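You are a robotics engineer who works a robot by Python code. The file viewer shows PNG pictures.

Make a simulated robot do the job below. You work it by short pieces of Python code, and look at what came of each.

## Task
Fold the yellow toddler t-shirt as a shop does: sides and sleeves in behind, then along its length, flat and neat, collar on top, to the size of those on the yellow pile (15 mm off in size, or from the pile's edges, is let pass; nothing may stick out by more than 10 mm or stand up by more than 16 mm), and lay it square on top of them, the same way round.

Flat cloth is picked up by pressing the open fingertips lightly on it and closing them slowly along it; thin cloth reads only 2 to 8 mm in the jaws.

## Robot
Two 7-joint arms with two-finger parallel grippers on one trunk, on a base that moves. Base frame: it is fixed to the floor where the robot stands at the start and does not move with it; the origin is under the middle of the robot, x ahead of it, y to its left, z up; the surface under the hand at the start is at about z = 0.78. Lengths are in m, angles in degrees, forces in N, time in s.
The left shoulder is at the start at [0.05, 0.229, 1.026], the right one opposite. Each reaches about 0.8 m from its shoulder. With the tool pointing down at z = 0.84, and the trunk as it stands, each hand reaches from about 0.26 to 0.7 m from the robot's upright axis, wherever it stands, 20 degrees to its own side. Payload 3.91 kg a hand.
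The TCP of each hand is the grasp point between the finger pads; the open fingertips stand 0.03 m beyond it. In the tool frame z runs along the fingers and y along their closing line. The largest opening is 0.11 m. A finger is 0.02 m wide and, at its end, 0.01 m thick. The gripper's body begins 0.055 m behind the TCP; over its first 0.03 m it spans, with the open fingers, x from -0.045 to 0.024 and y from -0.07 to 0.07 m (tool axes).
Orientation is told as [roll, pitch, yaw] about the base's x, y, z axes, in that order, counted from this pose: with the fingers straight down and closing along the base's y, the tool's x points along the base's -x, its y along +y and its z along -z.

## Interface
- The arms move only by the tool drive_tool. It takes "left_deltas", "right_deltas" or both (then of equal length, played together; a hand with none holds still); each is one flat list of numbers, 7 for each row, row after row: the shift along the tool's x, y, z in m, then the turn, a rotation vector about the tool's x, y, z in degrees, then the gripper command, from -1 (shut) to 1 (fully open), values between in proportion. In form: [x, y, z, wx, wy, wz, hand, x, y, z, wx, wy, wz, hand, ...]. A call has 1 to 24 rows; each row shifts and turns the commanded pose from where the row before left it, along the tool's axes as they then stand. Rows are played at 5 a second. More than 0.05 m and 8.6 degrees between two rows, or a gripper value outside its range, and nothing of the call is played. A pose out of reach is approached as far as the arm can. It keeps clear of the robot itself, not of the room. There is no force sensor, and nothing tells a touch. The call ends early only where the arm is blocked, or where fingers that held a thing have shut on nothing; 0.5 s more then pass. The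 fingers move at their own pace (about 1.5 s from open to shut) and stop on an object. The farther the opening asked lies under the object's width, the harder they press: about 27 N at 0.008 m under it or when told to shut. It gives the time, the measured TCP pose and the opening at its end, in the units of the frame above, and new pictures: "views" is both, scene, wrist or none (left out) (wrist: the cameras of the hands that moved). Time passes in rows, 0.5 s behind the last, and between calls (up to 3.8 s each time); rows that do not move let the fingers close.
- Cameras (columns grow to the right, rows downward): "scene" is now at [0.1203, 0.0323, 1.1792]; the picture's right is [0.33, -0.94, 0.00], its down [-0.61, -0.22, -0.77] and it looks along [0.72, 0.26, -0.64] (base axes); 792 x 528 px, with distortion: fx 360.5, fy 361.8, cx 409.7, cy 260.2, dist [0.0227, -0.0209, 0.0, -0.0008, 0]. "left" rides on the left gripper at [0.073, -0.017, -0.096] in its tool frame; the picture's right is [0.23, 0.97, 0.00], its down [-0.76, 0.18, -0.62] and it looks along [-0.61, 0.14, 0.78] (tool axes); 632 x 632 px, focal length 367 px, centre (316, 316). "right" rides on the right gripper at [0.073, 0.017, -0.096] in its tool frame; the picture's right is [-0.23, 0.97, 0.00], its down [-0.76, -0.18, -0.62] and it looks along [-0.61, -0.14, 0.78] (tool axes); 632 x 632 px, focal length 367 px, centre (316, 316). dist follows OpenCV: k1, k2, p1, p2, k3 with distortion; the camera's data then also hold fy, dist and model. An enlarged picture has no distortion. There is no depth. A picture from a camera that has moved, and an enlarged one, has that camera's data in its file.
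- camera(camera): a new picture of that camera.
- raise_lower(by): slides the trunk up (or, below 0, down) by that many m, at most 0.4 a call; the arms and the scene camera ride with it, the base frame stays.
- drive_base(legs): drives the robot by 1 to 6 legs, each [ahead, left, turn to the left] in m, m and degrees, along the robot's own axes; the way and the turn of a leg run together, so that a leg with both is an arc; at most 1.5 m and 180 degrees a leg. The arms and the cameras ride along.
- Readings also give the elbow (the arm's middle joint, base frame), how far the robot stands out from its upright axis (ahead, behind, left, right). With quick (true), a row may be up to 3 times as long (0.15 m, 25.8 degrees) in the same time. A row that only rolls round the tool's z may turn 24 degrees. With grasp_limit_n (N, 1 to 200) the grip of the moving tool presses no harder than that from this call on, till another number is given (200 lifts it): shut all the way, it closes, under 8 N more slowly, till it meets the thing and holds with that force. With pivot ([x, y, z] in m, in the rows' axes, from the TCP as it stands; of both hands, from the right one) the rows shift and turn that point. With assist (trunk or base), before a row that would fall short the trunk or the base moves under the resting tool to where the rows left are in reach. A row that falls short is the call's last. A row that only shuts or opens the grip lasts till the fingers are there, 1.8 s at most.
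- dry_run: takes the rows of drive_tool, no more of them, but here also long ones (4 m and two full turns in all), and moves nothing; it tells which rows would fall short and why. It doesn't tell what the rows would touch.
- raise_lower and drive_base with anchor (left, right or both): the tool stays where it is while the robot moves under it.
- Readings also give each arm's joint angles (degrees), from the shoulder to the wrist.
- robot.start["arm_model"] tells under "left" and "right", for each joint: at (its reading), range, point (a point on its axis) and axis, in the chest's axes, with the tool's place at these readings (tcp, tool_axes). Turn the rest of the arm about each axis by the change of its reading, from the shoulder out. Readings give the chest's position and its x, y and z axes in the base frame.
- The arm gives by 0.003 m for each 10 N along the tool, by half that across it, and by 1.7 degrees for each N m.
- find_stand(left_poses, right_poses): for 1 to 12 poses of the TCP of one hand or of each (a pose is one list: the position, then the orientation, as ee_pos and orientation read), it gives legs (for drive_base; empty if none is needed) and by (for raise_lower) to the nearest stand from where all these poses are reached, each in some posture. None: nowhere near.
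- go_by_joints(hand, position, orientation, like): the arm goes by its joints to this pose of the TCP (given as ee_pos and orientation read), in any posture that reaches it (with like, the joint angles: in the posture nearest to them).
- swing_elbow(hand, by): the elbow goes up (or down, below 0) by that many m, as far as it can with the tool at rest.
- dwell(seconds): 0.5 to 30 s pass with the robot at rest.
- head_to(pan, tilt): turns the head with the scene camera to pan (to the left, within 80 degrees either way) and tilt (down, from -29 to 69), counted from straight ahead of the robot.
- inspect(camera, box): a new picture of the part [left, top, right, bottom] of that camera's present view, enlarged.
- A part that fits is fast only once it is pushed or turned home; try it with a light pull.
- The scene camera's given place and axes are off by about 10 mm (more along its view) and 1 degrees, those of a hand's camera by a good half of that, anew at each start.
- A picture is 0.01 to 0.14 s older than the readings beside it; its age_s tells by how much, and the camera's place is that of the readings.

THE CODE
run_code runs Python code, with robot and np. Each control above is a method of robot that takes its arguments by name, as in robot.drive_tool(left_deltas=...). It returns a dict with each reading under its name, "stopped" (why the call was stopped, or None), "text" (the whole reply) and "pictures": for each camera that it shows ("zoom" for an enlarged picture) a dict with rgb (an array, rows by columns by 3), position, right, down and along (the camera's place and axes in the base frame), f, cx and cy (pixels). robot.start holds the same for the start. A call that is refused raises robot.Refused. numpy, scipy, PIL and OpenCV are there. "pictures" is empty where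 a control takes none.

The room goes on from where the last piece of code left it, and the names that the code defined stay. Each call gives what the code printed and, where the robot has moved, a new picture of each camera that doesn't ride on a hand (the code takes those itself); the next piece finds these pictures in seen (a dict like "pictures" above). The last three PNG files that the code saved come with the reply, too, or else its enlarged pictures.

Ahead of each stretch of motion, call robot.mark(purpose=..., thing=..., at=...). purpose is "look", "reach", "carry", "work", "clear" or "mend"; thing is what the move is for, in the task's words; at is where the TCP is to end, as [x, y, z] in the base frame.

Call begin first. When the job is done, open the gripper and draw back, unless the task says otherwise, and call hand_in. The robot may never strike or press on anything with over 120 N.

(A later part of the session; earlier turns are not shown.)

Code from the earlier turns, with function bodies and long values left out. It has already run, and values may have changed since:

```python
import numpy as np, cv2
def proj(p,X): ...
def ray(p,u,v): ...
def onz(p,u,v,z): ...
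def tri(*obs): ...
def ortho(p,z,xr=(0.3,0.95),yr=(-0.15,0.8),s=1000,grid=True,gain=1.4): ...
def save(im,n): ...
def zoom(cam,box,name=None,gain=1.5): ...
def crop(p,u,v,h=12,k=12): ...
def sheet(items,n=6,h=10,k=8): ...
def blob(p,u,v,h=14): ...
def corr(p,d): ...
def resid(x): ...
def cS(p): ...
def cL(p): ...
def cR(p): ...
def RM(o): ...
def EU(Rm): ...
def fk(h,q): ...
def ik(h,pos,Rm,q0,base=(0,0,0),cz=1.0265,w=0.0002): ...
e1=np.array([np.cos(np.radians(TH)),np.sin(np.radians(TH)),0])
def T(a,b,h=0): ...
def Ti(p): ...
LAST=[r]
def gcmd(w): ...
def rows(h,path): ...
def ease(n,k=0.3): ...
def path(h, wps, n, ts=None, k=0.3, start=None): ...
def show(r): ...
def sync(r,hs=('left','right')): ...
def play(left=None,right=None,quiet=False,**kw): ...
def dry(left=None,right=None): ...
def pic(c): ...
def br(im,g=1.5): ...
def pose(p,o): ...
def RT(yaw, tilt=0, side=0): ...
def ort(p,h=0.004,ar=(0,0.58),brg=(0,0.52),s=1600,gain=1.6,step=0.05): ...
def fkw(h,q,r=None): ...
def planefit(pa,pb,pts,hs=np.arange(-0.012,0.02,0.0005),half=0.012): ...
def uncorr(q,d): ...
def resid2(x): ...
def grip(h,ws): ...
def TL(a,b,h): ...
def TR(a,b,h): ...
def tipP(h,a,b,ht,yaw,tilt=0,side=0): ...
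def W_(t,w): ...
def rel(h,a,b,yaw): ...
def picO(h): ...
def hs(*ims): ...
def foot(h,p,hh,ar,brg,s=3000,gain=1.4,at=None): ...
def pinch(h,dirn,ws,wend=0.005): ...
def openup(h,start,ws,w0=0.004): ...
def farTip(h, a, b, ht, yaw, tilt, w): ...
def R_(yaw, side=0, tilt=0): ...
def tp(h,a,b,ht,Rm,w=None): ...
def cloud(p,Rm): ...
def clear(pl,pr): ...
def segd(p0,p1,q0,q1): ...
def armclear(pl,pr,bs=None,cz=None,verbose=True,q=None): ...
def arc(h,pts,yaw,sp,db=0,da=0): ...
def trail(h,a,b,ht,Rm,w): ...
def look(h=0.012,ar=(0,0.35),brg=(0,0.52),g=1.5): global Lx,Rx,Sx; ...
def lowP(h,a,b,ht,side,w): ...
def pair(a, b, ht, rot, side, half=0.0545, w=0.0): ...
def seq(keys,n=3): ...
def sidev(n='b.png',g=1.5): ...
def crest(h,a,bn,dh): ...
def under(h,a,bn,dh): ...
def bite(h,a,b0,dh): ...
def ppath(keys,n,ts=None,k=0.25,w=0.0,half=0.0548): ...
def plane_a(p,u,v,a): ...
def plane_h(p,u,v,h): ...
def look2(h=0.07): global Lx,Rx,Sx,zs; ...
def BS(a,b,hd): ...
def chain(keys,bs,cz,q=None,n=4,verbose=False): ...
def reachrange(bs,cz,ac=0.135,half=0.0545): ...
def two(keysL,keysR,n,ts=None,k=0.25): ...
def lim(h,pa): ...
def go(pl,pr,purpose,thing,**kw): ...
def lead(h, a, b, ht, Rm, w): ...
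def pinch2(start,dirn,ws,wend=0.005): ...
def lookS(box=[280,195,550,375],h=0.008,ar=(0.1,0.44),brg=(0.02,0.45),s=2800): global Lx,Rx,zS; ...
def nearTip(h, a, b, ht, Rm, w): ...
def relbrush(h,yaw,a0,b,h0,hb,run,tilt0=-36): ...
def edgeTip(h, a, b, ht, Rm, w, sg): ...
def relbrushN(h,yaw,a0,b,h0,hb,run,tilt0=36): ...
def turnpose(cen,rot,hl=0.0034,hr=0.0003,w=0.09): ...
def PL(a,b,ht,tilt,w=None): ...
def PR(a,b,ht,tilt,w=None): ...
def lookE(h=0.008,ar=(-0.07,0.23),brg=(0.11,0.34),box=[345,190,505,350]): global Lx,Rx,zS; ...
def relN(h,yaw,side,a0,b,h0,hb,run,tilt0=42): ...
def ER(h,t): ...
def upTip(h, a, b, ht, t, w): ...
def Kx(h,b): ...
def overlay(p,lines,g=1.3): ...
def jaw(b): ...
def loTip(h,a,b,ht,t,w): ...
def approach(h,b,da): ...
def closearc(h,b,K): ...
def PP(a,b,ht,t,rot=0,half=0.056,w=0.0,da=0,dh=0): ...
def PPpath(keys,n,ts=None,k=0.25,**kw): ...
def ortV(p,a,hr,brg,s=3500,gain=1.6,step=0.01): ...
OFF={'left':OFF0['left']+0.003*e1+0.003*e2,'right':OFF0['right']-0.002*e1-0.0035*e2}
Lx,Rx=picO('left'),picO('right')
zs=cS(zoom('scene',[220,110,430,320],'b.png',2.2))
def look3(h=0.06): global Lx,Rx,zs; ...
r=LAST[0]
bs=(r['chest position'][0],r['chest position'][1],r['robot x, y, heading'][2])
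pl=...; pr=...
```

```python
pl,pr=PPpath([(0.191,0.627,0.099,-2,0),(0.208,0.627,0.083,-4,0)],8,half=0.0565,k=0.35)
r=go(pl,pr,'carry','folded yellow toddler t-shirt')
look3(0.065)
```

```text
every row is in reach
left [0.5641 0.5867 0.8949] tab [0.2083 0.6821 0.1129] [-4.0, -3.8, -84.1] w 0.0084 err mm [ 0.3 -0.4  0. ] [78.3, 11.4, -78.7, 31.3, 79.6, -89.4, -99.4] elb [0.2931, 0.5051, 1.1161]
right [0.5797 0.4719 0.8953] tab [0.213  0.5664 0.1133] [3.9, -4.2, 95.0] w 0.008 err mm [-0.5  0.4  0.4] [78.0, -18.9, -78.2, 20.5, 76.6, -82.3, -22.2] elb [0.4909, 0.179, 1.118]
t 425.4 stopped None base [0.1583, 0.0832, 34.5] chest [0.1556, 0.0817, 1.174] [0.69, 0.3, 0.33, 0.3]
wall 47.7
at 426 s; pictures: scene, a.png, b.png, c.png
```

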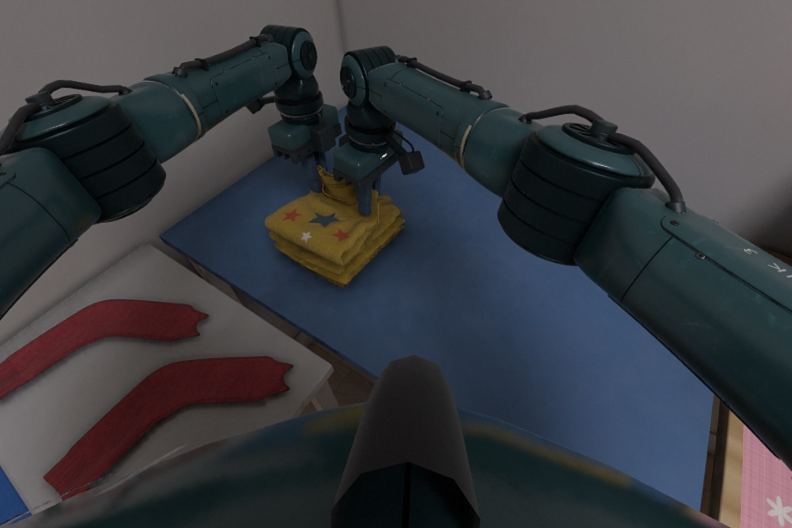

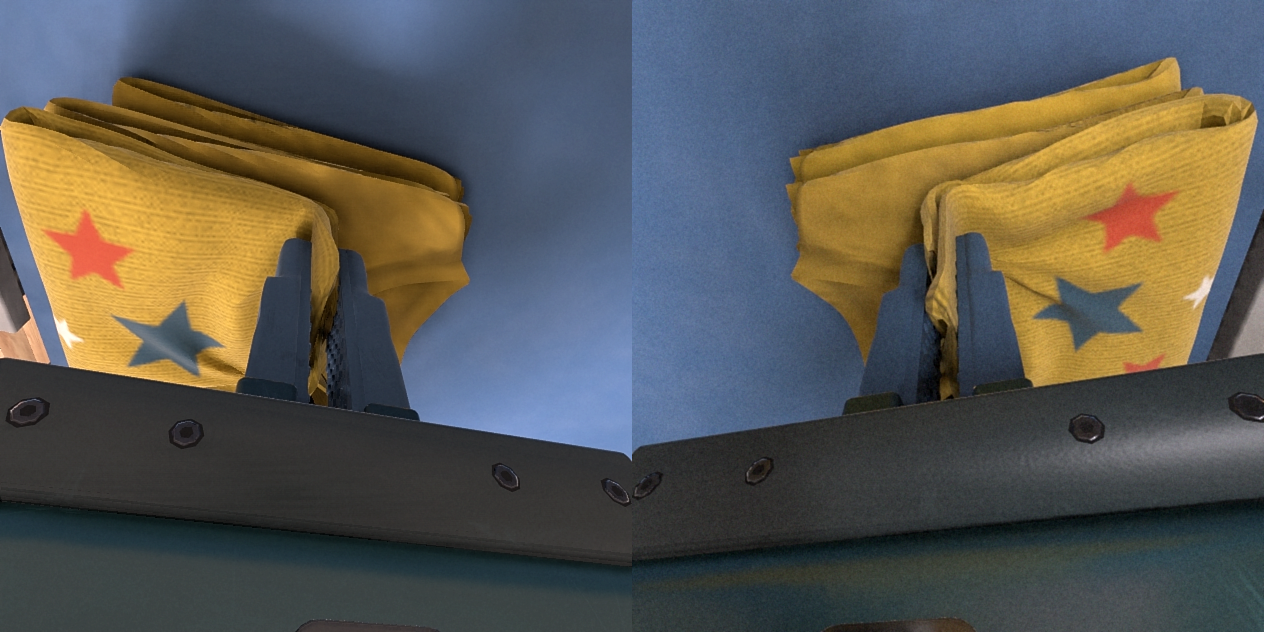

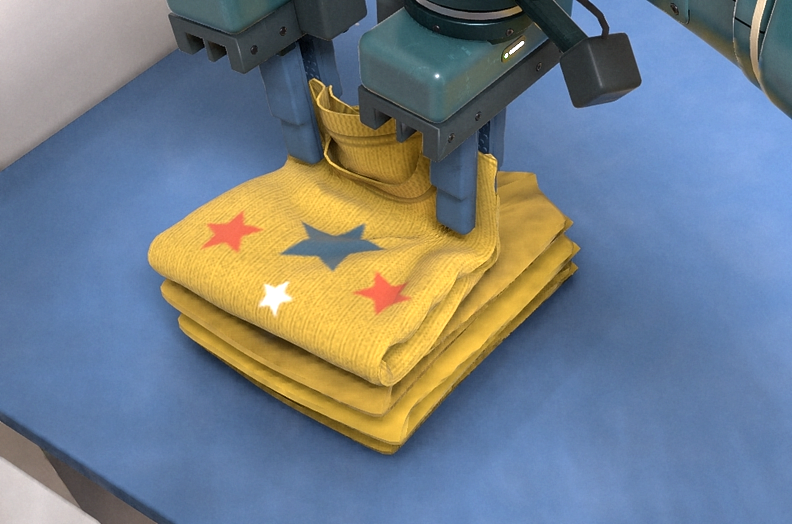

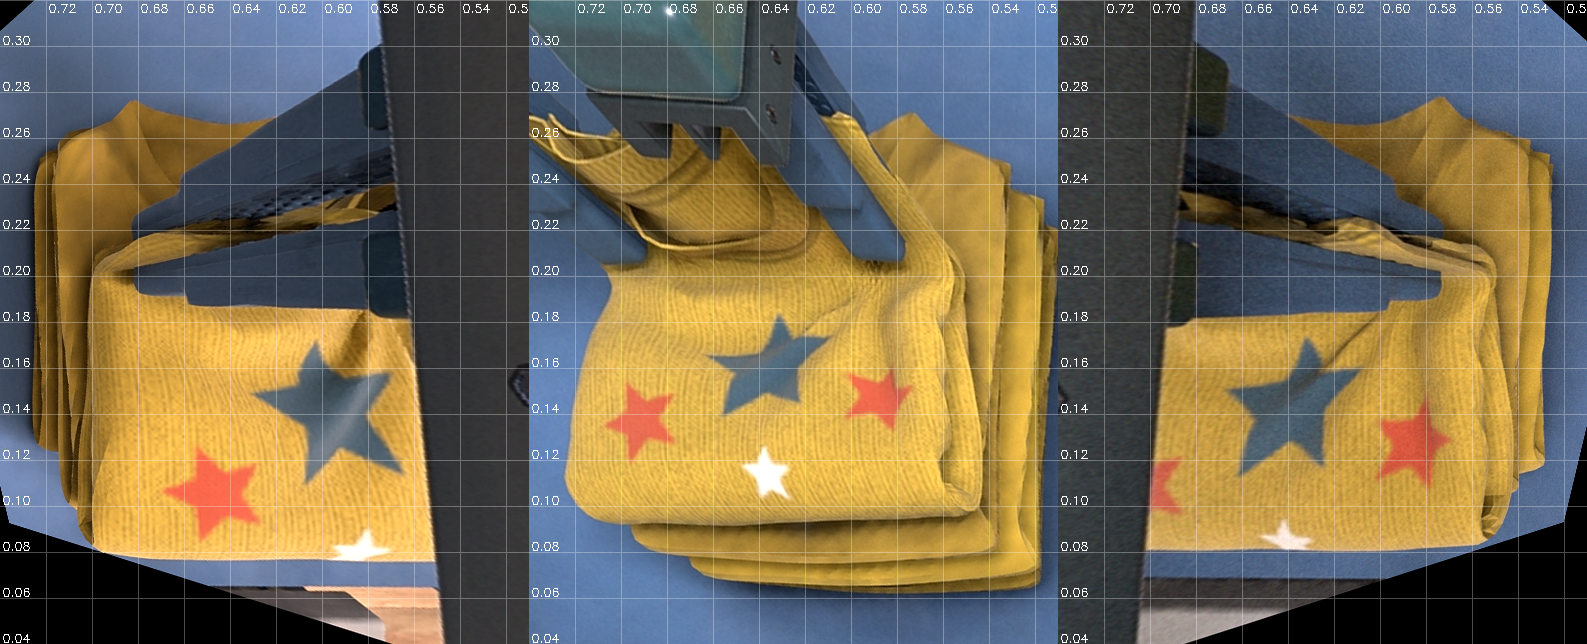

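```python
for nm,o in (('redR',((Rx,499,214),(zs,383,292))),('blue',((Lx,170,340),(Rx,457,311),(zs,333,247))),('redL',((Lx,89,248),(zs,232,232))),('white',((Lx,66,331),(Rx,569,293),(zs,275,296))),('noseR',((Rx,621,108),(zs,381,370))),('noseL',((Lx,5,115),(zs,150,258)))):
    X,e=tri(*o);print(nm,Ti(X),e)
save(br(hs(zoom('left',[0,60,340,400])['rgb'],zoom('right',[292,60,632,400])['rgb']),1.6),'a.png')
zoom('scene',[295,195,410,290],'b.png',2.3);0
```

```text
redR [0.1354 0.5741 0.0834] [0.0017 0.0017]
blue [0.1488 0.6197 0.0823] [0.0008 0.0012 0.0011]
redL [0.1221 0.6687 0.0893] [0.0009 0.0009]
white [0.1021 0.6173 0.0884] [0.0012 0.0014 0.0013]
noseR [0.0973 0.5468 0.0787] [0.0002 0.0002]
noseL [0.0925 0.7052 0.0751] [0.0005 0.0005]
at 428 s; pictures: a.png, b.png
```

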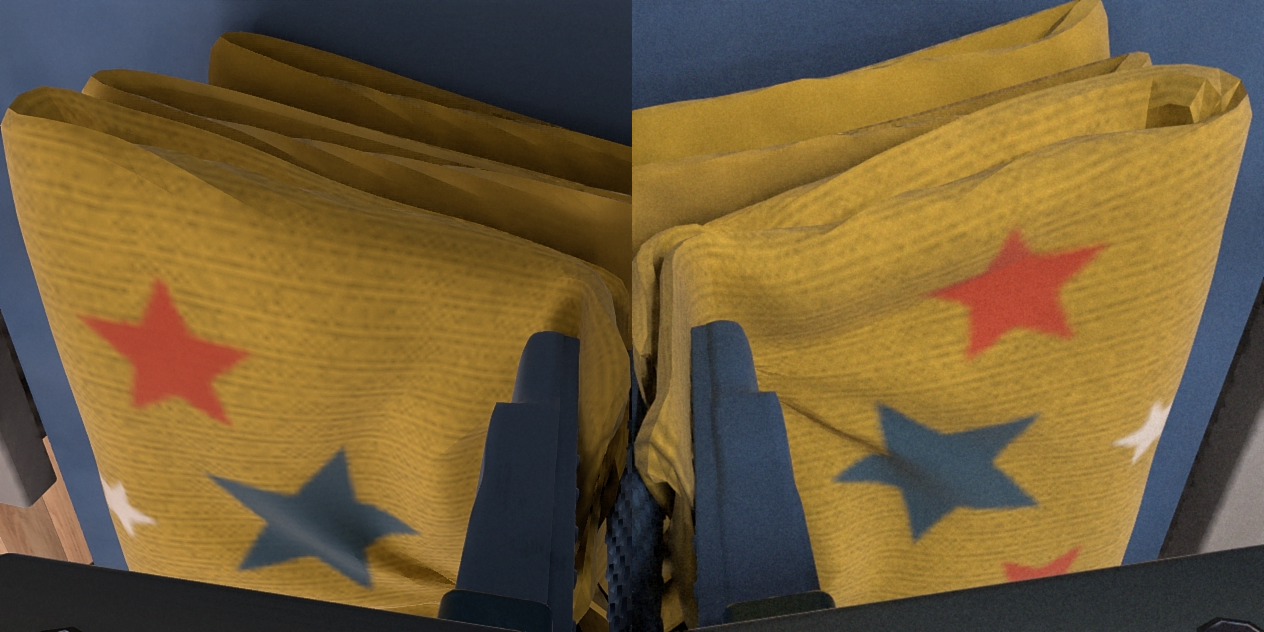

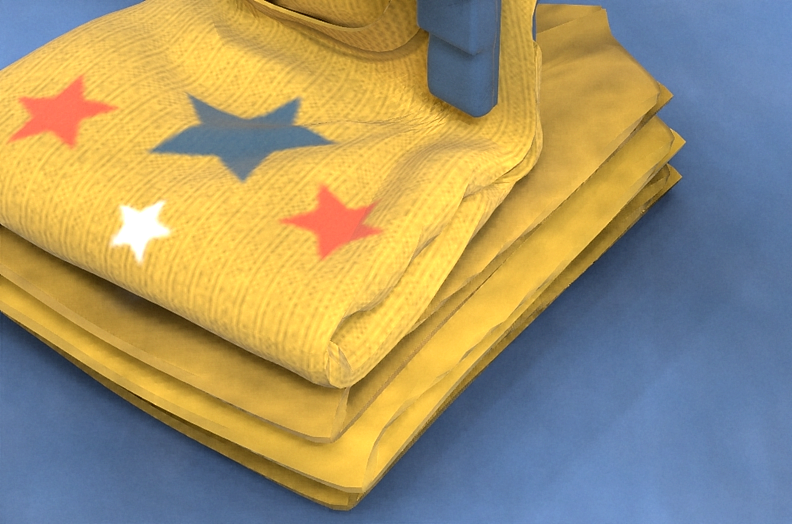

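```python
bL,bR=0.6835,0.5705
K=[(0.204,0.083,-3,0.012),(0.204,0.083,-1.5,0.024),(0.2045,0.0835,1,0.037),(0.2055,0.0845,3.5,0.050),(0.207,0.086,6,0.063),(0.209,0.087,8.5,0.076),(0.211,0.088,11,0.088),(0.213,0.089,13,0.097),(0.214,0.089,13.5,0.10)]
pl=[loTip('left',a,bL,h,t,w) for a,h,t,w in K];pr=[loTip('right',a,bR,h,t,w) for a,h,t,w in K]
print(clear(pl,pr))
r=go(pl,pr,'clear','folded yellow toddler t-shirt')
look3(0.07)
```

```text
[0.035 0.035 0.035 0.035 0.035 0.035 0.035 0.035 0.035]
every row is in reach
left [0.61   0.592  0.9115] tab [0.2545 0.6831 0.1295] [13.3, -3.8, -85.4] w 0.0998 err mm [ 0.8  0.7 -0.3] [77.1, 15.5, -74.1, 39.6, 78.1, -75.5, -97.6] elb [0.2759, 0.52, 1.1109]
right [0.6256 0.4764 0.9123] tab [0.2592 0.5665 0.1303] [-13.6, -3.9, 96.3] w 0.1004 err mm [0.  0.6 0.5] [80.0, -15.5, -84.8, 29.2, 66.3, -77.9, -14.9] elb [0.5071, 0.1692, 1.1249]
t 430.5 stopped None base [0.1583, 0.0832, 34.5] chest [0.1556, 0.082, 1.174] [0.72, 0.3, 0.36, 0.3]
wall 37.6
at 430 s; pictures: scene, a.png, b.png, c.png
```

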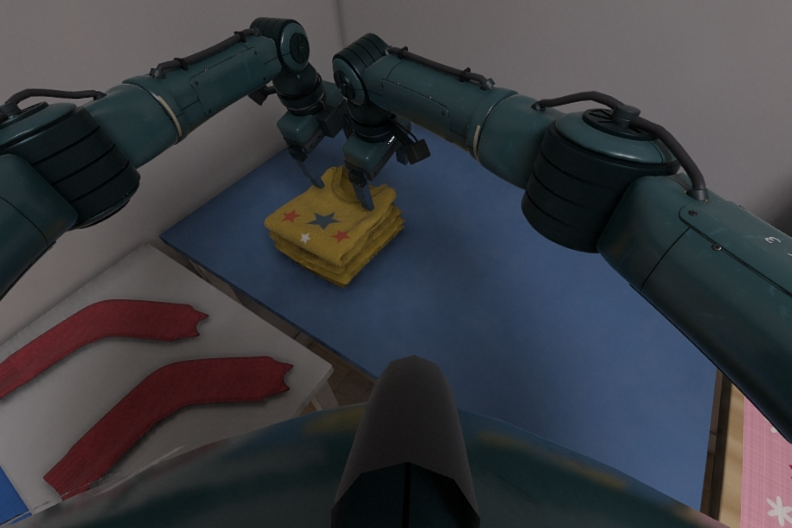

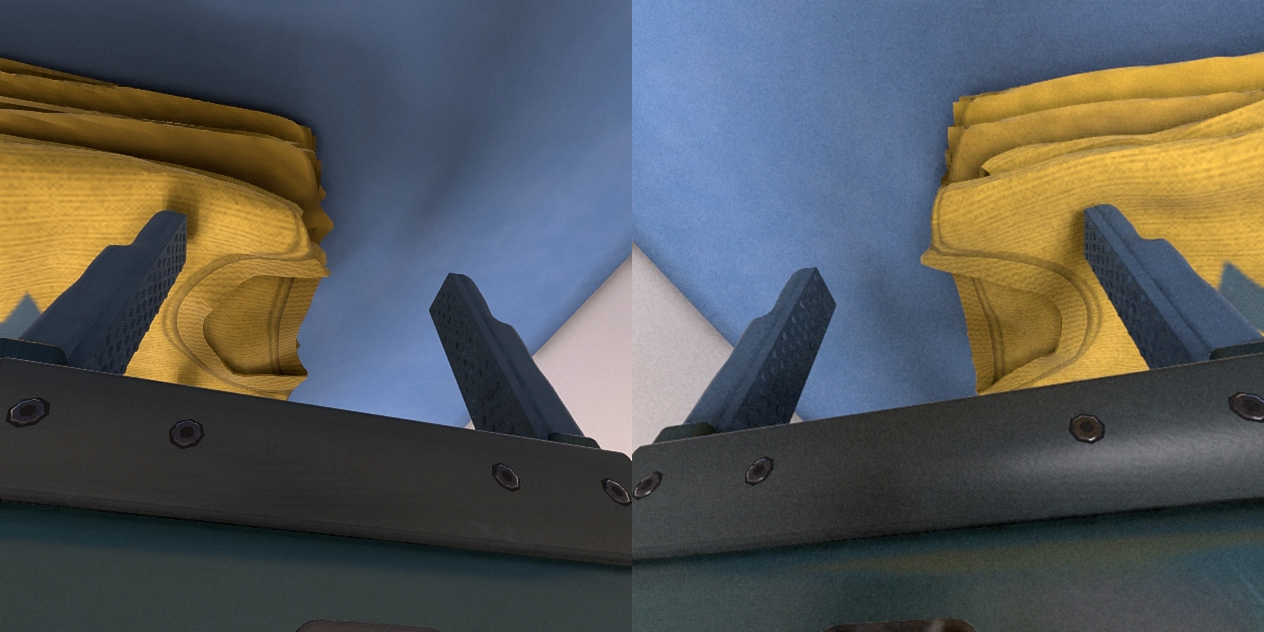

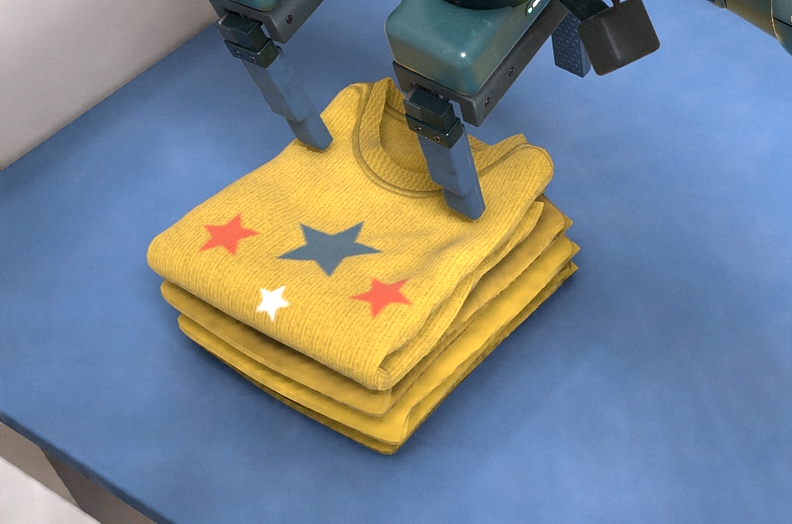

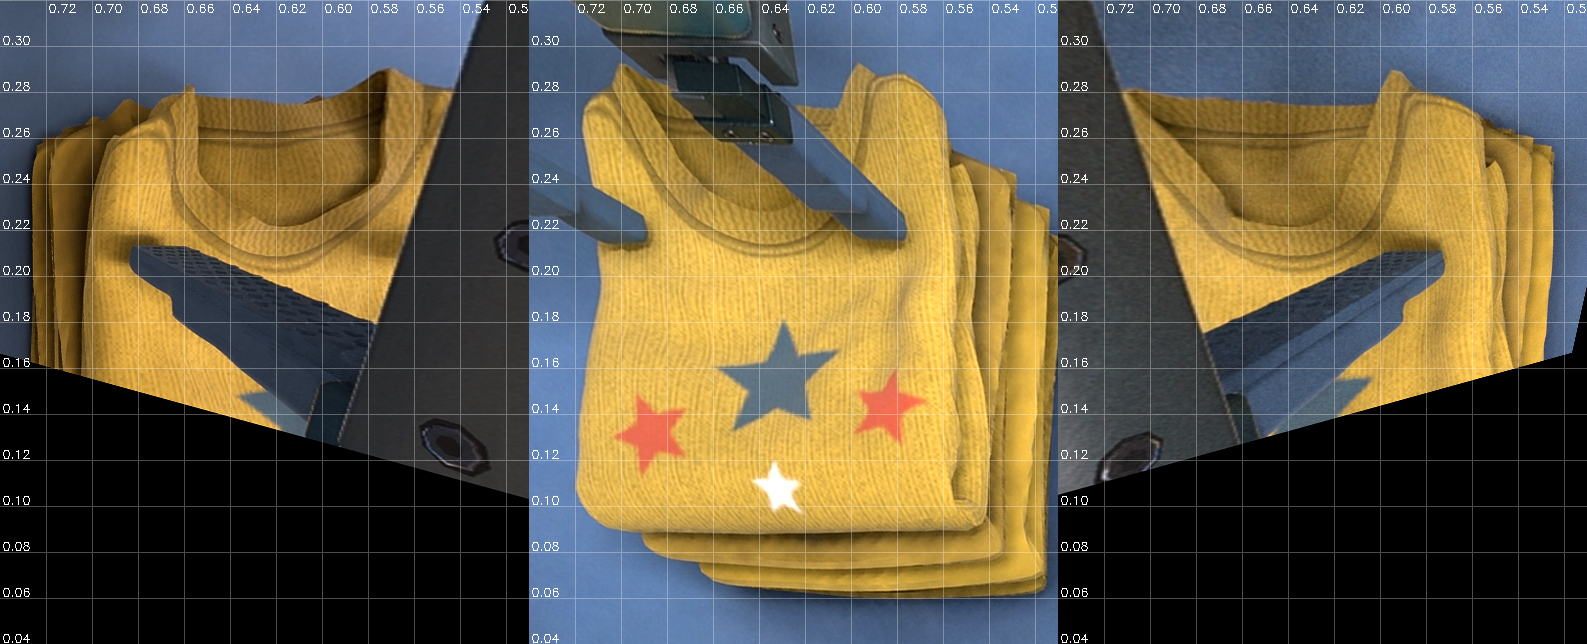

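```python
for nm,o in (('Rtip',((Lx,306,373),(Rx,290,258),(zs,522,135))),('Ltip',((Lx,328,273),(zs,385,78))),('neck',((Lx,204,328),(Rx,430,315))),('Rsh',((Rx,309,186),(zs,553,172))),('Lsh',((Lx,302,205),(zs,334,100))),('Rhem',((Rx,349,167),(zs,542,203))),('star top',((Lx,29,291),(Rx,595,261),(zs,361,221)))):
    X,e=tri(*o);print(nm,Ti(X),e)
zl=cL(zoom('left',[60,100,360,400]));zr=cR(zoom('right',[262,100,562,400]))
zl['position']=zl['position']+OFF['left'];zr['position']=zr['position']+OFF['right']
save(br(hs(zl['rgb'],zr['rgb']),1.5),'a.png')
z2=cS(zoom('scene',[310,160,420,270],'b.png',2.3))
```

```text
Rtip [0.2835 0.5875 0.0791] [0.0009 0.0016 0.0019]
Ltip [0.2687 0.6779 0.095 ] [0.0021 0.0021]
neck [0.2216 0.6251 0.0788] [0.0006 0.0006]
Rsh [0.2651 0.5537 0.0791] [0.0016 0.0016]
Lsh [0.2513 0.7025 0.0824] [0.0057 0.0057]
Rhem [0.2507 0.5528 0.0668] [0.0011 0.0011]
star top [0.1569 0.6214 0.0692] [0.0163 0.0145 0.0196]
at 430 s; pictures: a.png, b.png
```

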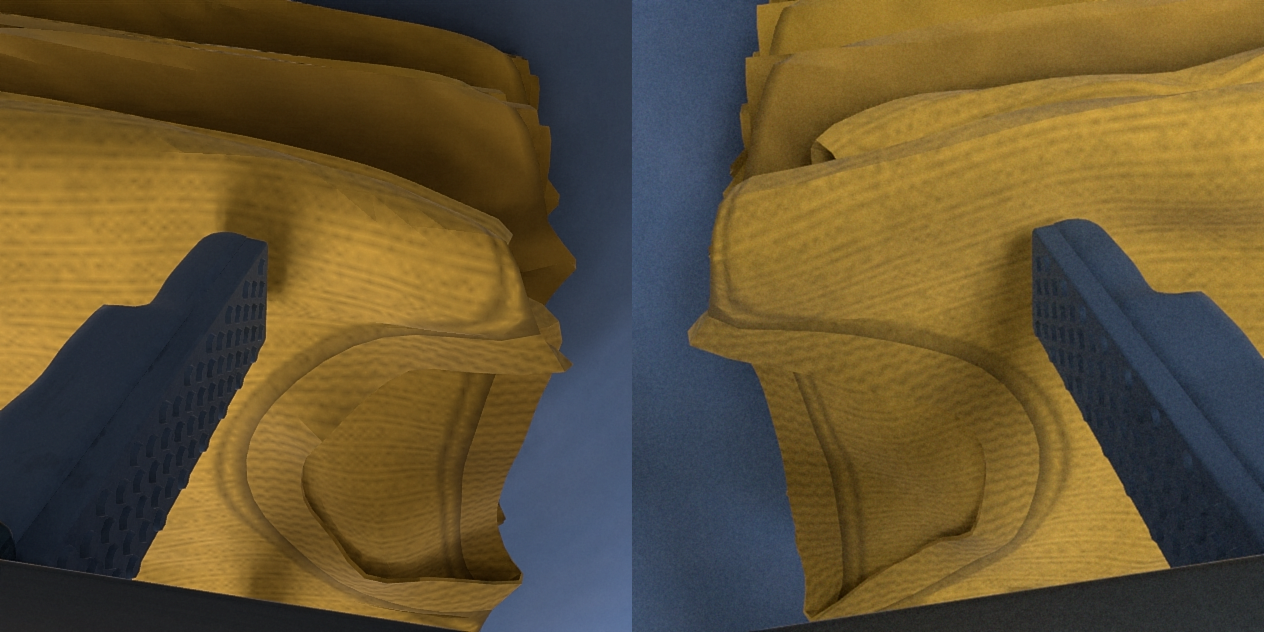

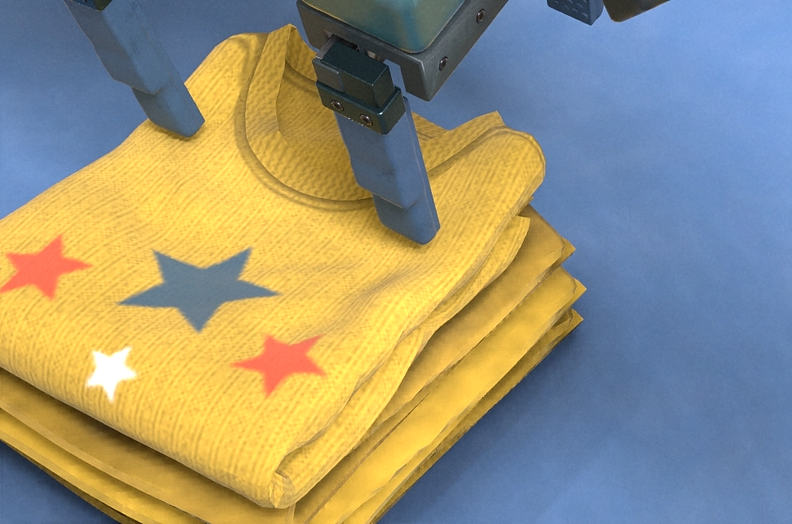

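```python
def both(KL,KR,n,ts,k=0.3):
    return path('left',[tp('left',a,b,h,ER('left',t),w) for a,b,h,t,w in KL],n,ts=ts,k=k),path('right',[tp('right',a,b,h,ER('right',t),w) for a,b,h,t,w in KR],n,ts=ts,k=k)
KL=[(0.245,0.686,0.114,9,0.10),(0.195,0.693,0.112,1,0.10),(0.188,0.694,0.096,0,0.10),(0.190,0.694,0.076,0,0.10),(0.191,0.694,0.068,0,0.10)]
KR=[(0.248,0.568,0.112,9,0.10),(0.205,0.561,0.108,1,0.10),(0.200,0.560,0.094,0,0.10),(0.200,0.560,0.076,0,0.10),(0.200,0.560,0.068,0,0.10)]
pl,pr=both(KL,KR,14,[0.2,0.45,0.6,0.8,1])
def tips(h,p):
    c=p[0]+OFF[h]+p[1][:,2]*0.03;y=p[1][:,1]*np.sign(p[1][:,1]@e1);return np.round(Ti(c-y*p[2]/2),3),np.round(Ti(c+y*p[2]/2),3)
for p in pl: print(*tips('left',p))
r=go(pl,pr,'work','folded yellow toddler t-shirt')
look3(0.07)
```

```text
[0.213 0.684 0.09 ] [0.311 0.684 0.113]
[0.211 0.684 0.095] [0.309 0.684 0.116]
[0.206 0.685 0.101] [0.304 0.685 0.12 ]
[0.196 0.686 0.106] [0.295 0.686 0.122]
[0.176 0.689 0.108] [0.276 0.689 0.119]
[0.152 0.692 0.11 ] [0.252 0.692 0.115]
[0.142 0.693 0.108] [0.242 0.693 0.109]
[0.138 0.694 0.096] [0.238 0.694 0.096]
[0.139 0.694 0.084] [0.239 0.694 0.084]
[0.14  0.694 0.076] [0.24  0.694 0.076]
[0.141 0.694 0.071] [0.241 0.694 0.071]
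[0.141 0.694 0.069] [0.241 0.694 0.069]
[0.141 0.694 0.068] [0.241 0.694 0.068]
[0.141 0.694 0.068] [0.241 0.694 0.068]
every row is in reach
left [0.5438 0.5954 0.8818] tab [0.1889 0.6927 0.0998] [0.1, -3.9, -84.4] w 0.0998 err mm [-0.  -0.3  1.9] [75.7, 21.1, -79.3, 46.5, 80.5, -85.0, -94.5] elb [0.252, 0.5391, 1.1028]
right [0.5712 0.4606 0.8801] tab [0.2035 0.5559 0.0981] [-0.3, -4.0, 95.4] w 0.1004 err mm [0.  0.5 0.2] [75.7, -11.5, -82.8, 38.0, 74.0, -81.0, -11.7] elb [0.52, 0.153, 1.1009]
t 434.0 stopped None base [0.1583, 0.0832, 34.5] chest [0.1551, 0.0818, 1.1729] [0.68, 0.3, 0.39, 0.3]
wall 47.3
at 435 s; pictures: scene, a.png, b.png, c.png
```

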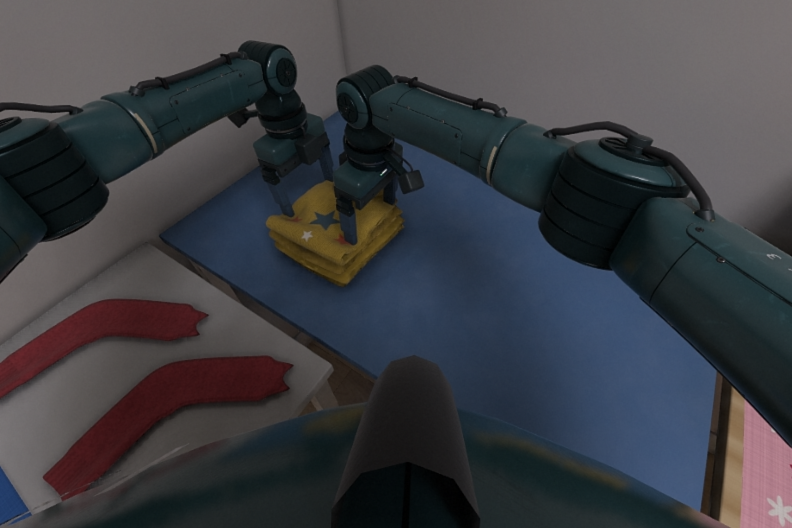

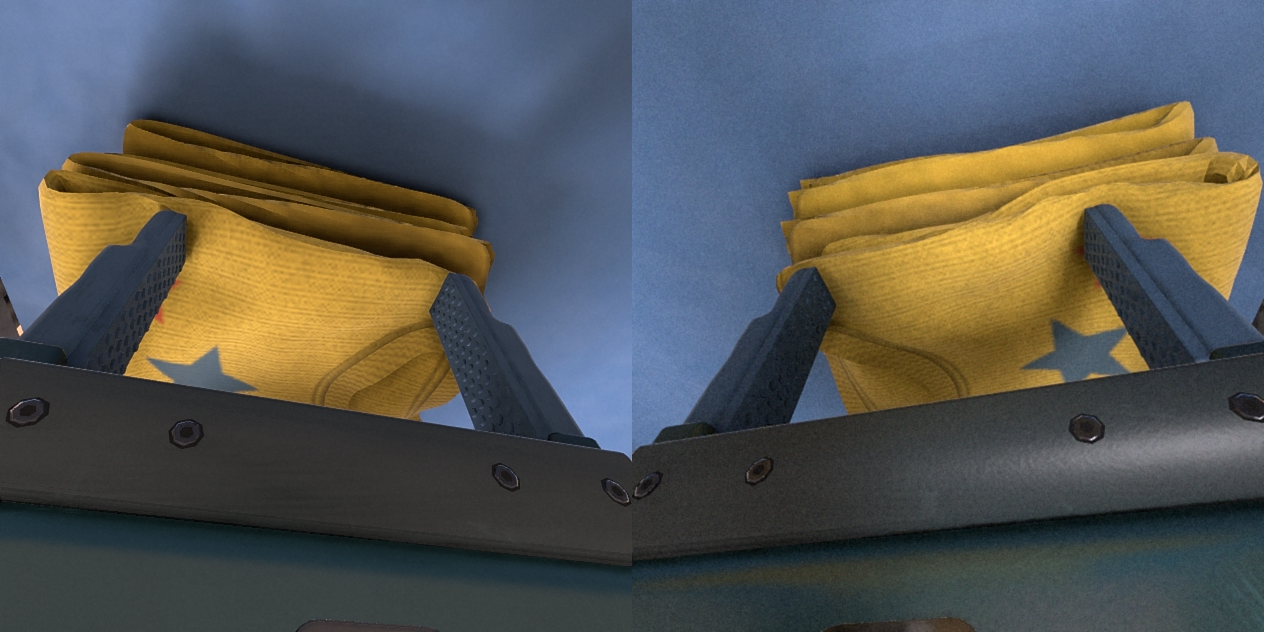

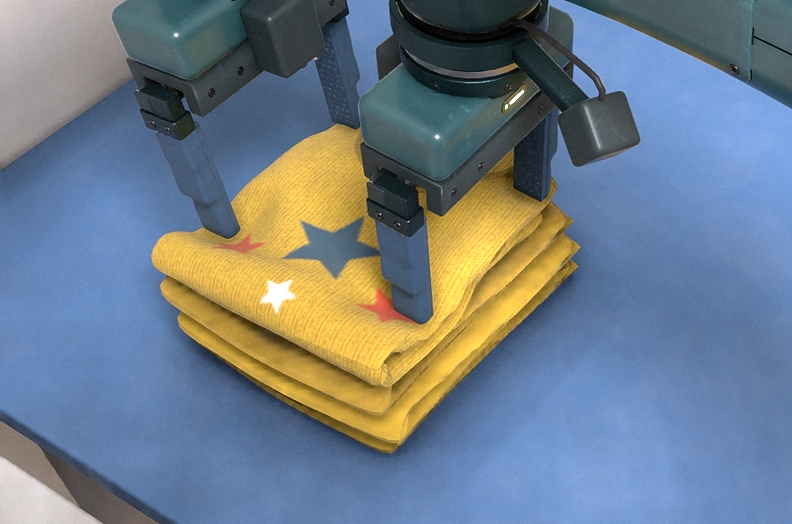

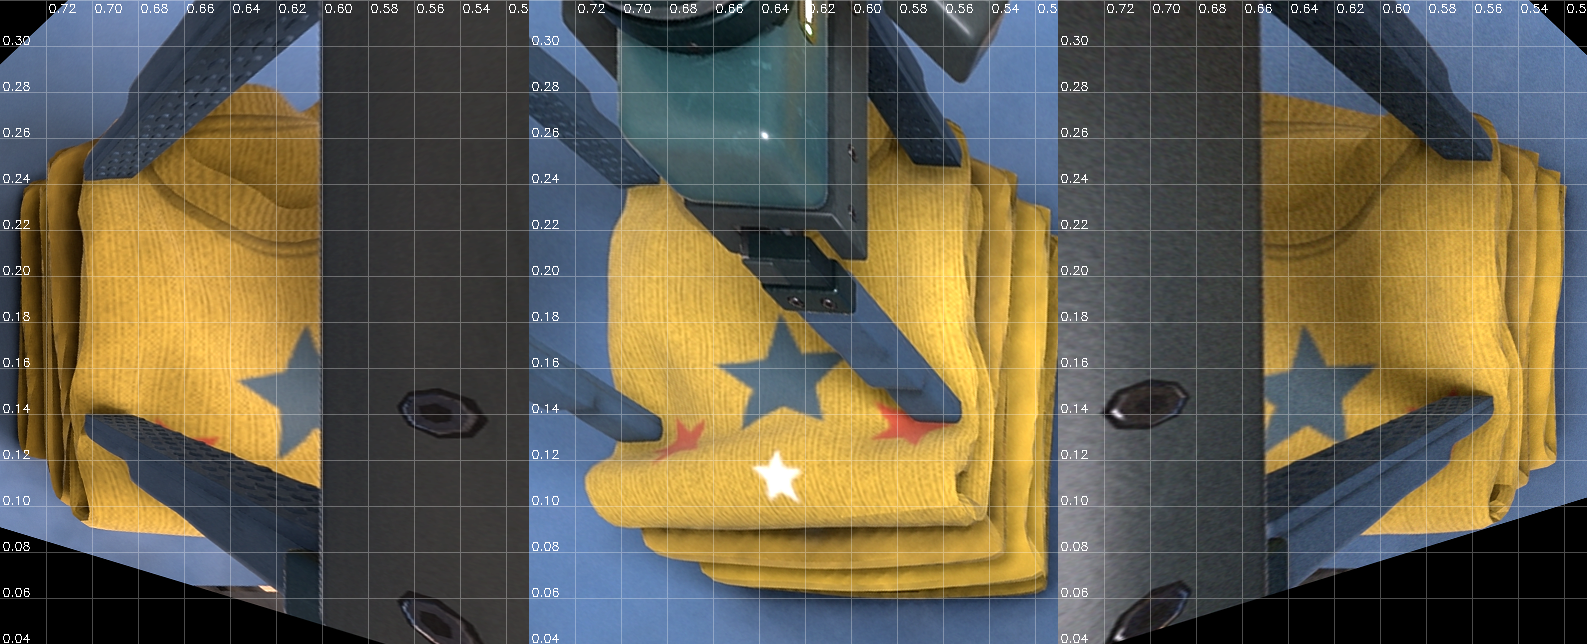

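```python
def seq(h,K,side=None):
    out=[]
    for k in K:
        a,b,ht,w=k[:4];sd=k[4] if len(k)>4 else 4
        out.append(tp(h,a,b,ht,RT(-90,0,-sd) if h=='left' else RT(90,0,sd),w))
    return out
KL=[(0.191,0.694,0.068,0.10),(0.191,0.694,0.076,0.10),(0.191,0.694,0.088,0.10),(0.190,0.695,0.093,0.08),(0.189,0.696,0.094,0.06),(0.188,0.696,0.093,0.04),(0.188,0.696,0.089,0.036),(0.188,0.696,0.080,0.036),(0.188,0.696,0.072,0.036),(0.188,0.696,0.068,0.036),(0.188,0.696,0.068,0.036),(0.188,0.696,0.068,0.036),
    (0.188,0.696,0.076,0.036),(0.186,0.696,0.089,0.036),(0.172,0.696,0.099,0.02),(0.148,0.696,0.103,0.005),(0.122,0.696,0.104,0.0),(0.106,0.696,0.103,0.0),(0.101,0.696,0.100,0.0)]
KR=[(0.200,0.560,0.066,0.10),(0.200,0.560,0.074,0.10),(0.200,0.560,0.087,0.10),(0.199,0.559,0.092,0.08),(0.198,0.558,0.093,0.06),(0.197,0.558,0.092,0.04),(0.197,0.558,0.088,0.036),(0.197,0.558,0.079,0.036),(0.197,0.558,0.070,0.036),(0.197,0.558,0.0655,0.036),(0.197,0.558,0.0655,0.036),(0.197,0.558,0.0655,0.036),
    (0.197,0.558,0.074,0.036),(0.195,0.558,0.088,0.036),(0.180,0.558,0.098,0.02),(0.154,0.558,0.102,0.005),(0.126,0.558,0.103,0.0),(0.109,0.558,0.102,0.0),(0.103,0.558,0.099,0.0)]
pl,pr=seq('left',KL),seq('right',KR)
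r=go(pl,pr,'work','folded yellow toddler t-shirt')
look3(0.078)
```

```text
every row is in reach
left [0.454  0.5893 0.9118] tab [0.099  0.6951 0.1298] [-0.1, -4.1, -84.5] w 0.0 err mm [-0.1  0.1 -0.1] [74.3, 41.9, -78.2, 79.1, 82.4, -88.6, -83.0] elb [0.153, 0.5909, 1.111]
right [0.4746 0.4497 0.9107] tab [0.1063 0.5542 0.1287] [0.0, -4.0, 95.3] w 0.0 err mm [-0.2  0.7 -0.2] [76.0, -8.3, -83.8, 62.8, 73.3, -86.9, 9.4] elb [0.534, 0.1421, 1.1009]
t 439.7 stopped None base [0.1583, 0.0832, 34.5] chest [0.1555, 0.0821, 1.1729] [0.6, 0.3, 0.49, 0.3]
wall 65.2
at 440 s; pictures: scene, a.png, b.png, c.png
```

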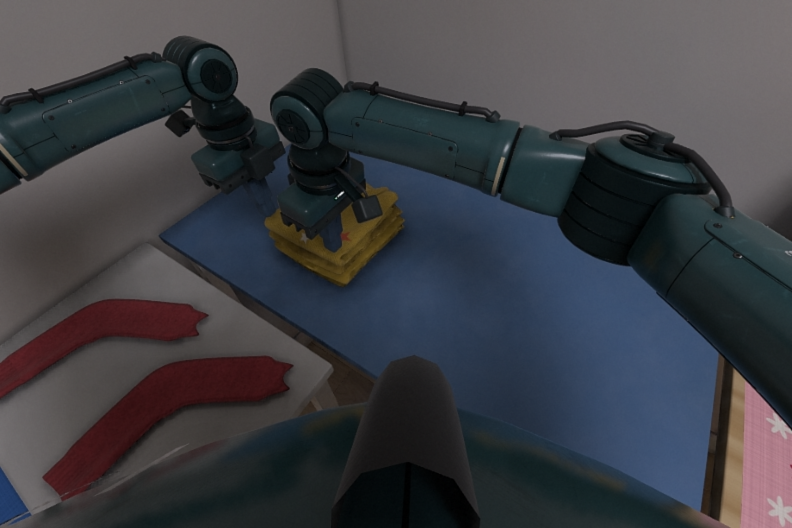

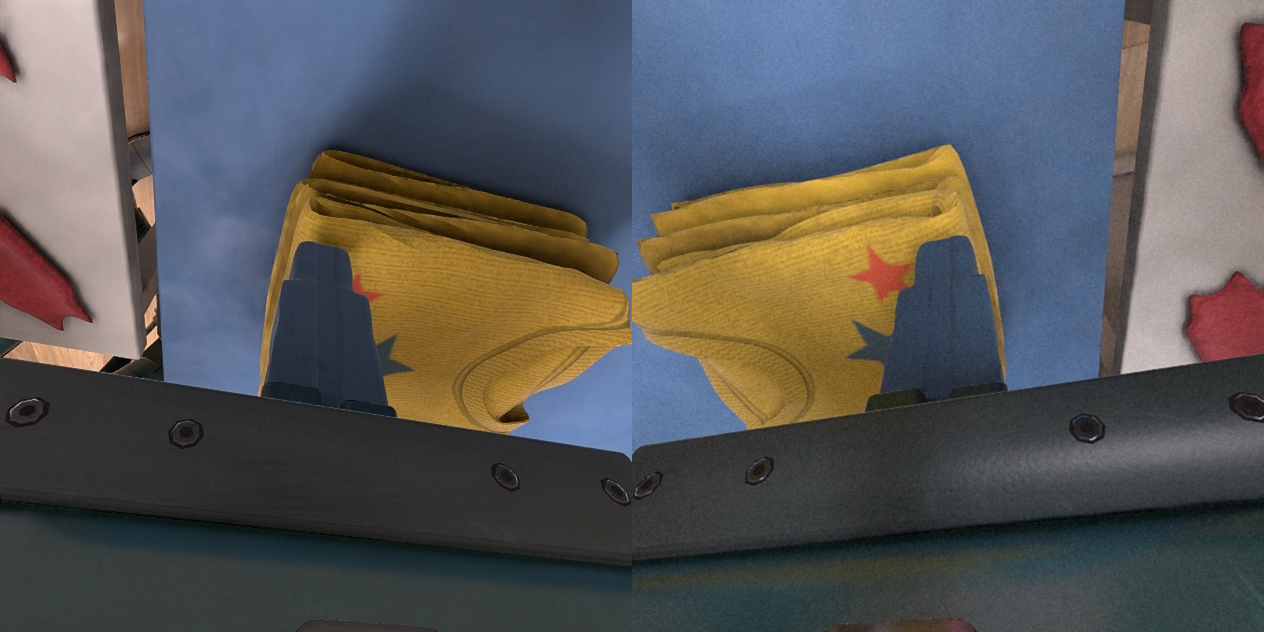

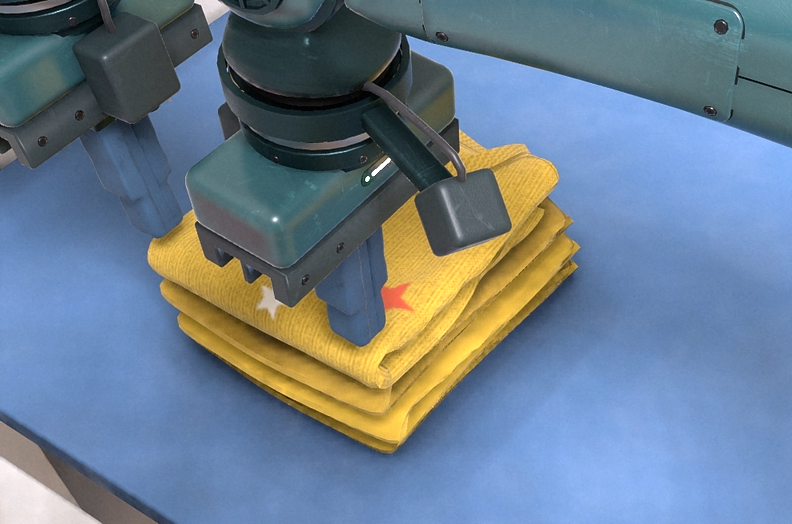

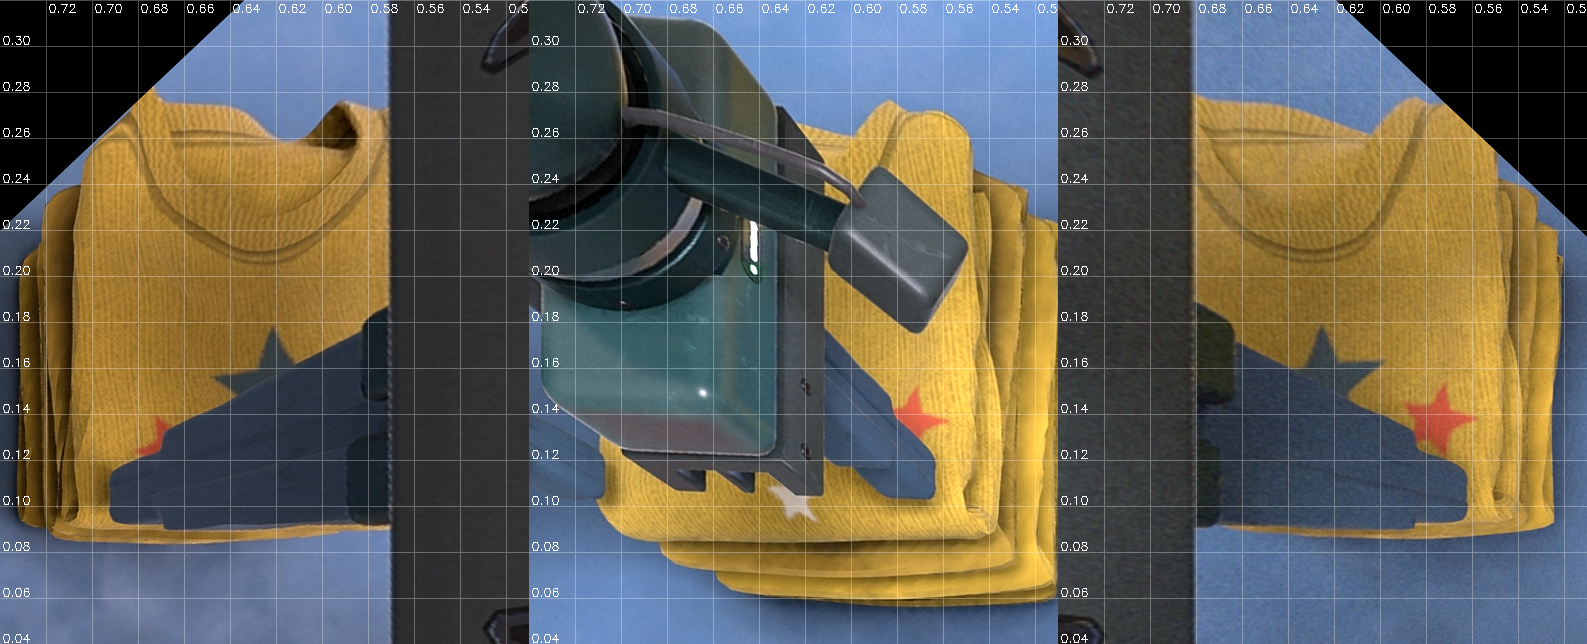

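```python
def zO(h,box):
    z=(cL if h=='left' else cR)(zoom(h,box));z['position']=z['position']+OFF[h];return z
zl=zO('left',[260,140,420,300]);zr=zO('right',[212,140,372,300]);save(br(hs(zl['rgb'],zr['rgb']),1.7),'a.png')
zl2=zO('left',[432,250,632,450]);zr2=zO('right',[0,250,200,450]);save(br(hs(zl2['rgb'],zr2['rgb']),1.7),'b.png')
z2=cS(zoom('scene',[330,165,420,245],'c.png',2.3))
for nm,o in (('star top',((Lx,412,371),(Rx,213,358))),('neck seam',((Lx,453,388),(Rx,184,390))),('redR',((Rx,250,273),(zs,394,297)))):
    X,e=tri(*o);print(nm,Ti(X),e)
```

```text
star top [0.1765 0.6229 0.0805] [0.0008 0.0008]
neck seam [0.1949 0.6304 0.0944] [0.0004 0.0004]
redR [0.1342 0.5674 0.0861] [0.0008 0.0008]
at 440 s; pictures: a.png, b.png, c.png
```

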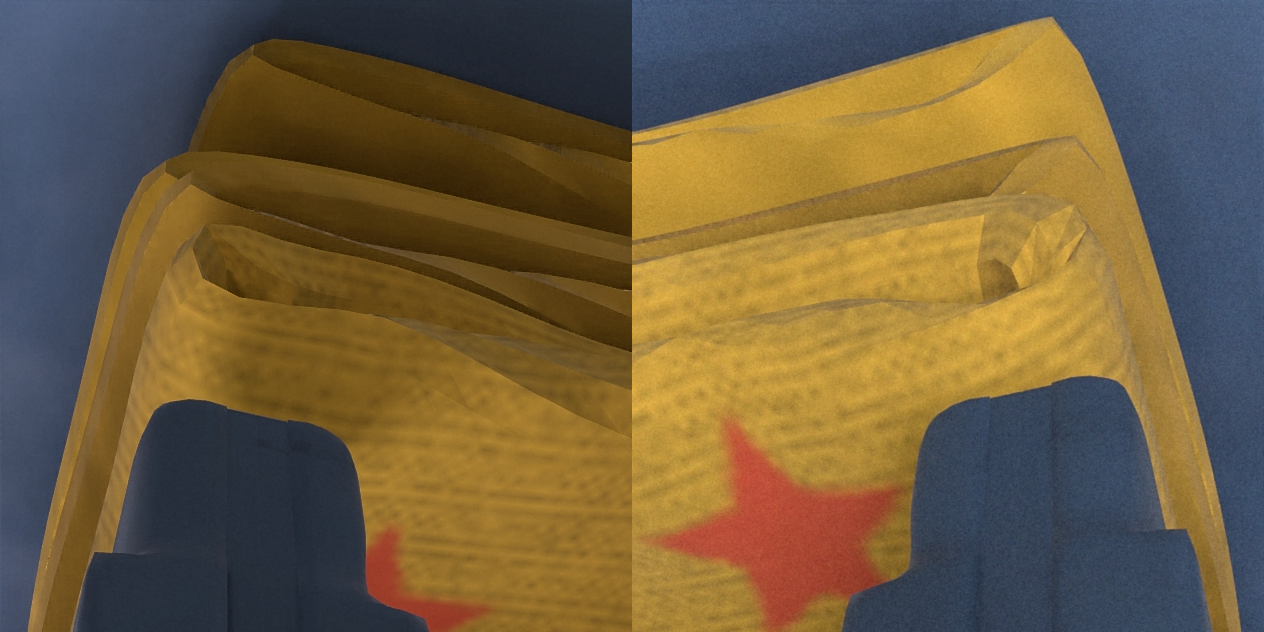

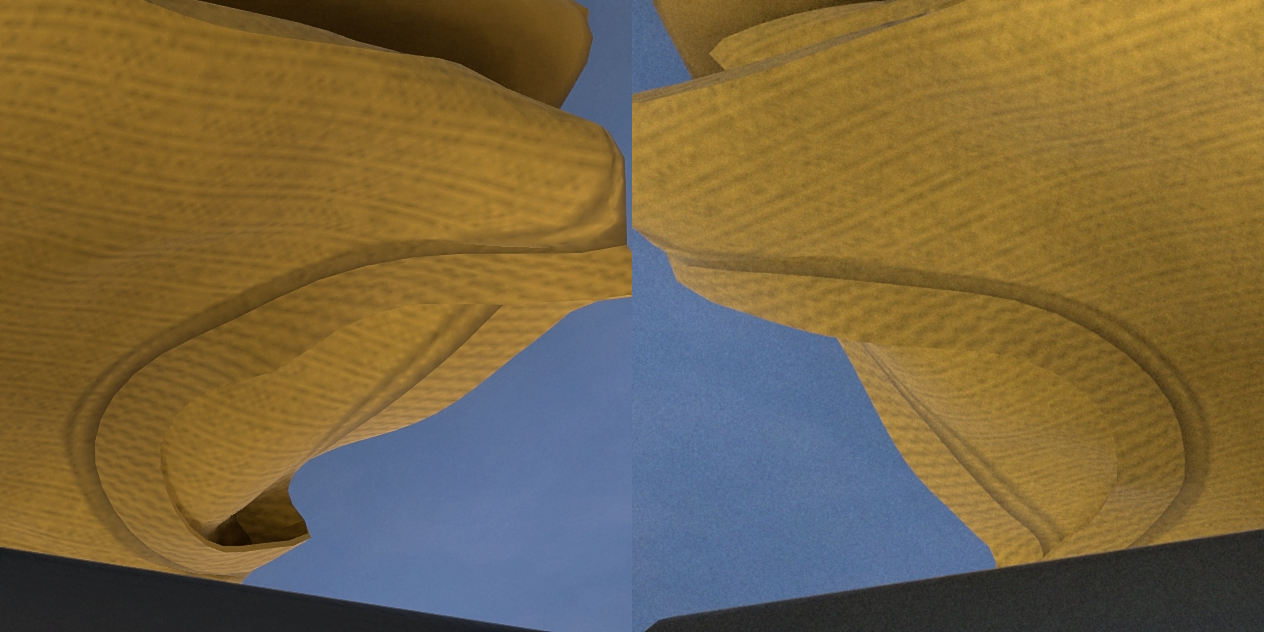

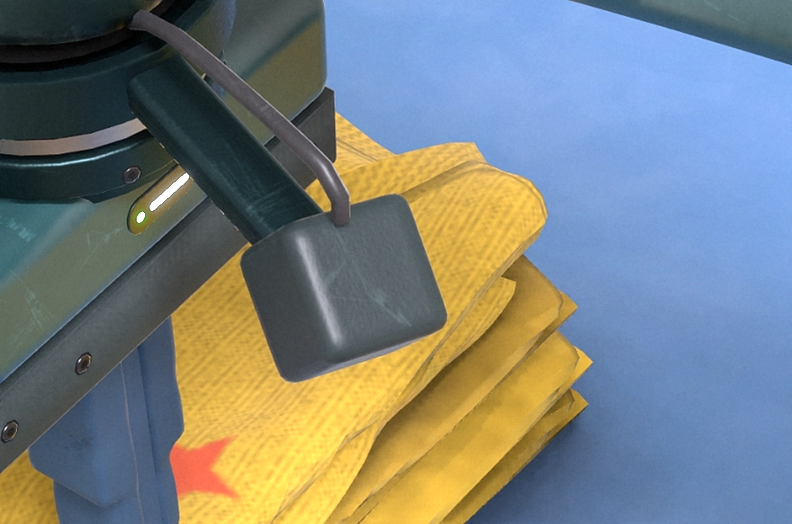

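```python
KL=[(0.100,0.697,0.092,0),(0.100,0.697,0.082,0),(0.100,0.697,0.074,0),(0.100,0.697,0.069,0),(0.100,0.697,0.068,0),(0.100,0.697,0.068,0)]
KR=[(0.103,0.557,0.091,0),(0.103,0.557,0.081,0),(0.103,0.557,0.072,0),(0.103,0.557,0.067,0),(0.103,0.557,0.066,0),(0.103,0.557,0.066,0)]
pl,pr=seq('left',KL),seq('right',KR)
r=go(pl,pr,'work','folded yellow toddler t-shirt')
zl=zO('left',[240,130,440,330]);zr=zO('right',[192,130,392,330]);save(br(hs(zl['rgb'],zr['rgb']),1.7),'a.png')
z2=cS(zoom('scene',[255,195,375,295],'b.png',2.3))
```

```text
every row is in reach
left [0.4536 0.5893 0.8812] tab [0.0986 0.6951 0.0992] [-0.1, -4.2, -84.5] w 0.0 err mm [ 0.6 -0.8  1.3] [71.3, 41.2, -78.8, 77.3, 80.8, -85.3, -84.1] elb [0.1541, 0.588, 1.098]
right [0.4748 0.4488 0.8787] tab [0.1064 0.5532 0.0967] [0.1, -4.1, 95.4] w 0.0 err mm [-0.1  0.8  0.8] [72.9, -8.5, -85.4, 61.1, 71.3, -84.0, 8.3] elb [0.529, 0.1399, 1.0848]
t 440.9 stopped None base [0.1583, 0.0832, 34.5] chest [0.1552, 0.0818, 1.173] [0.6, 0.3, 0.48, 0.3]
wall 17.6
at 441 s; pictures: scene, a.png, b.png
```

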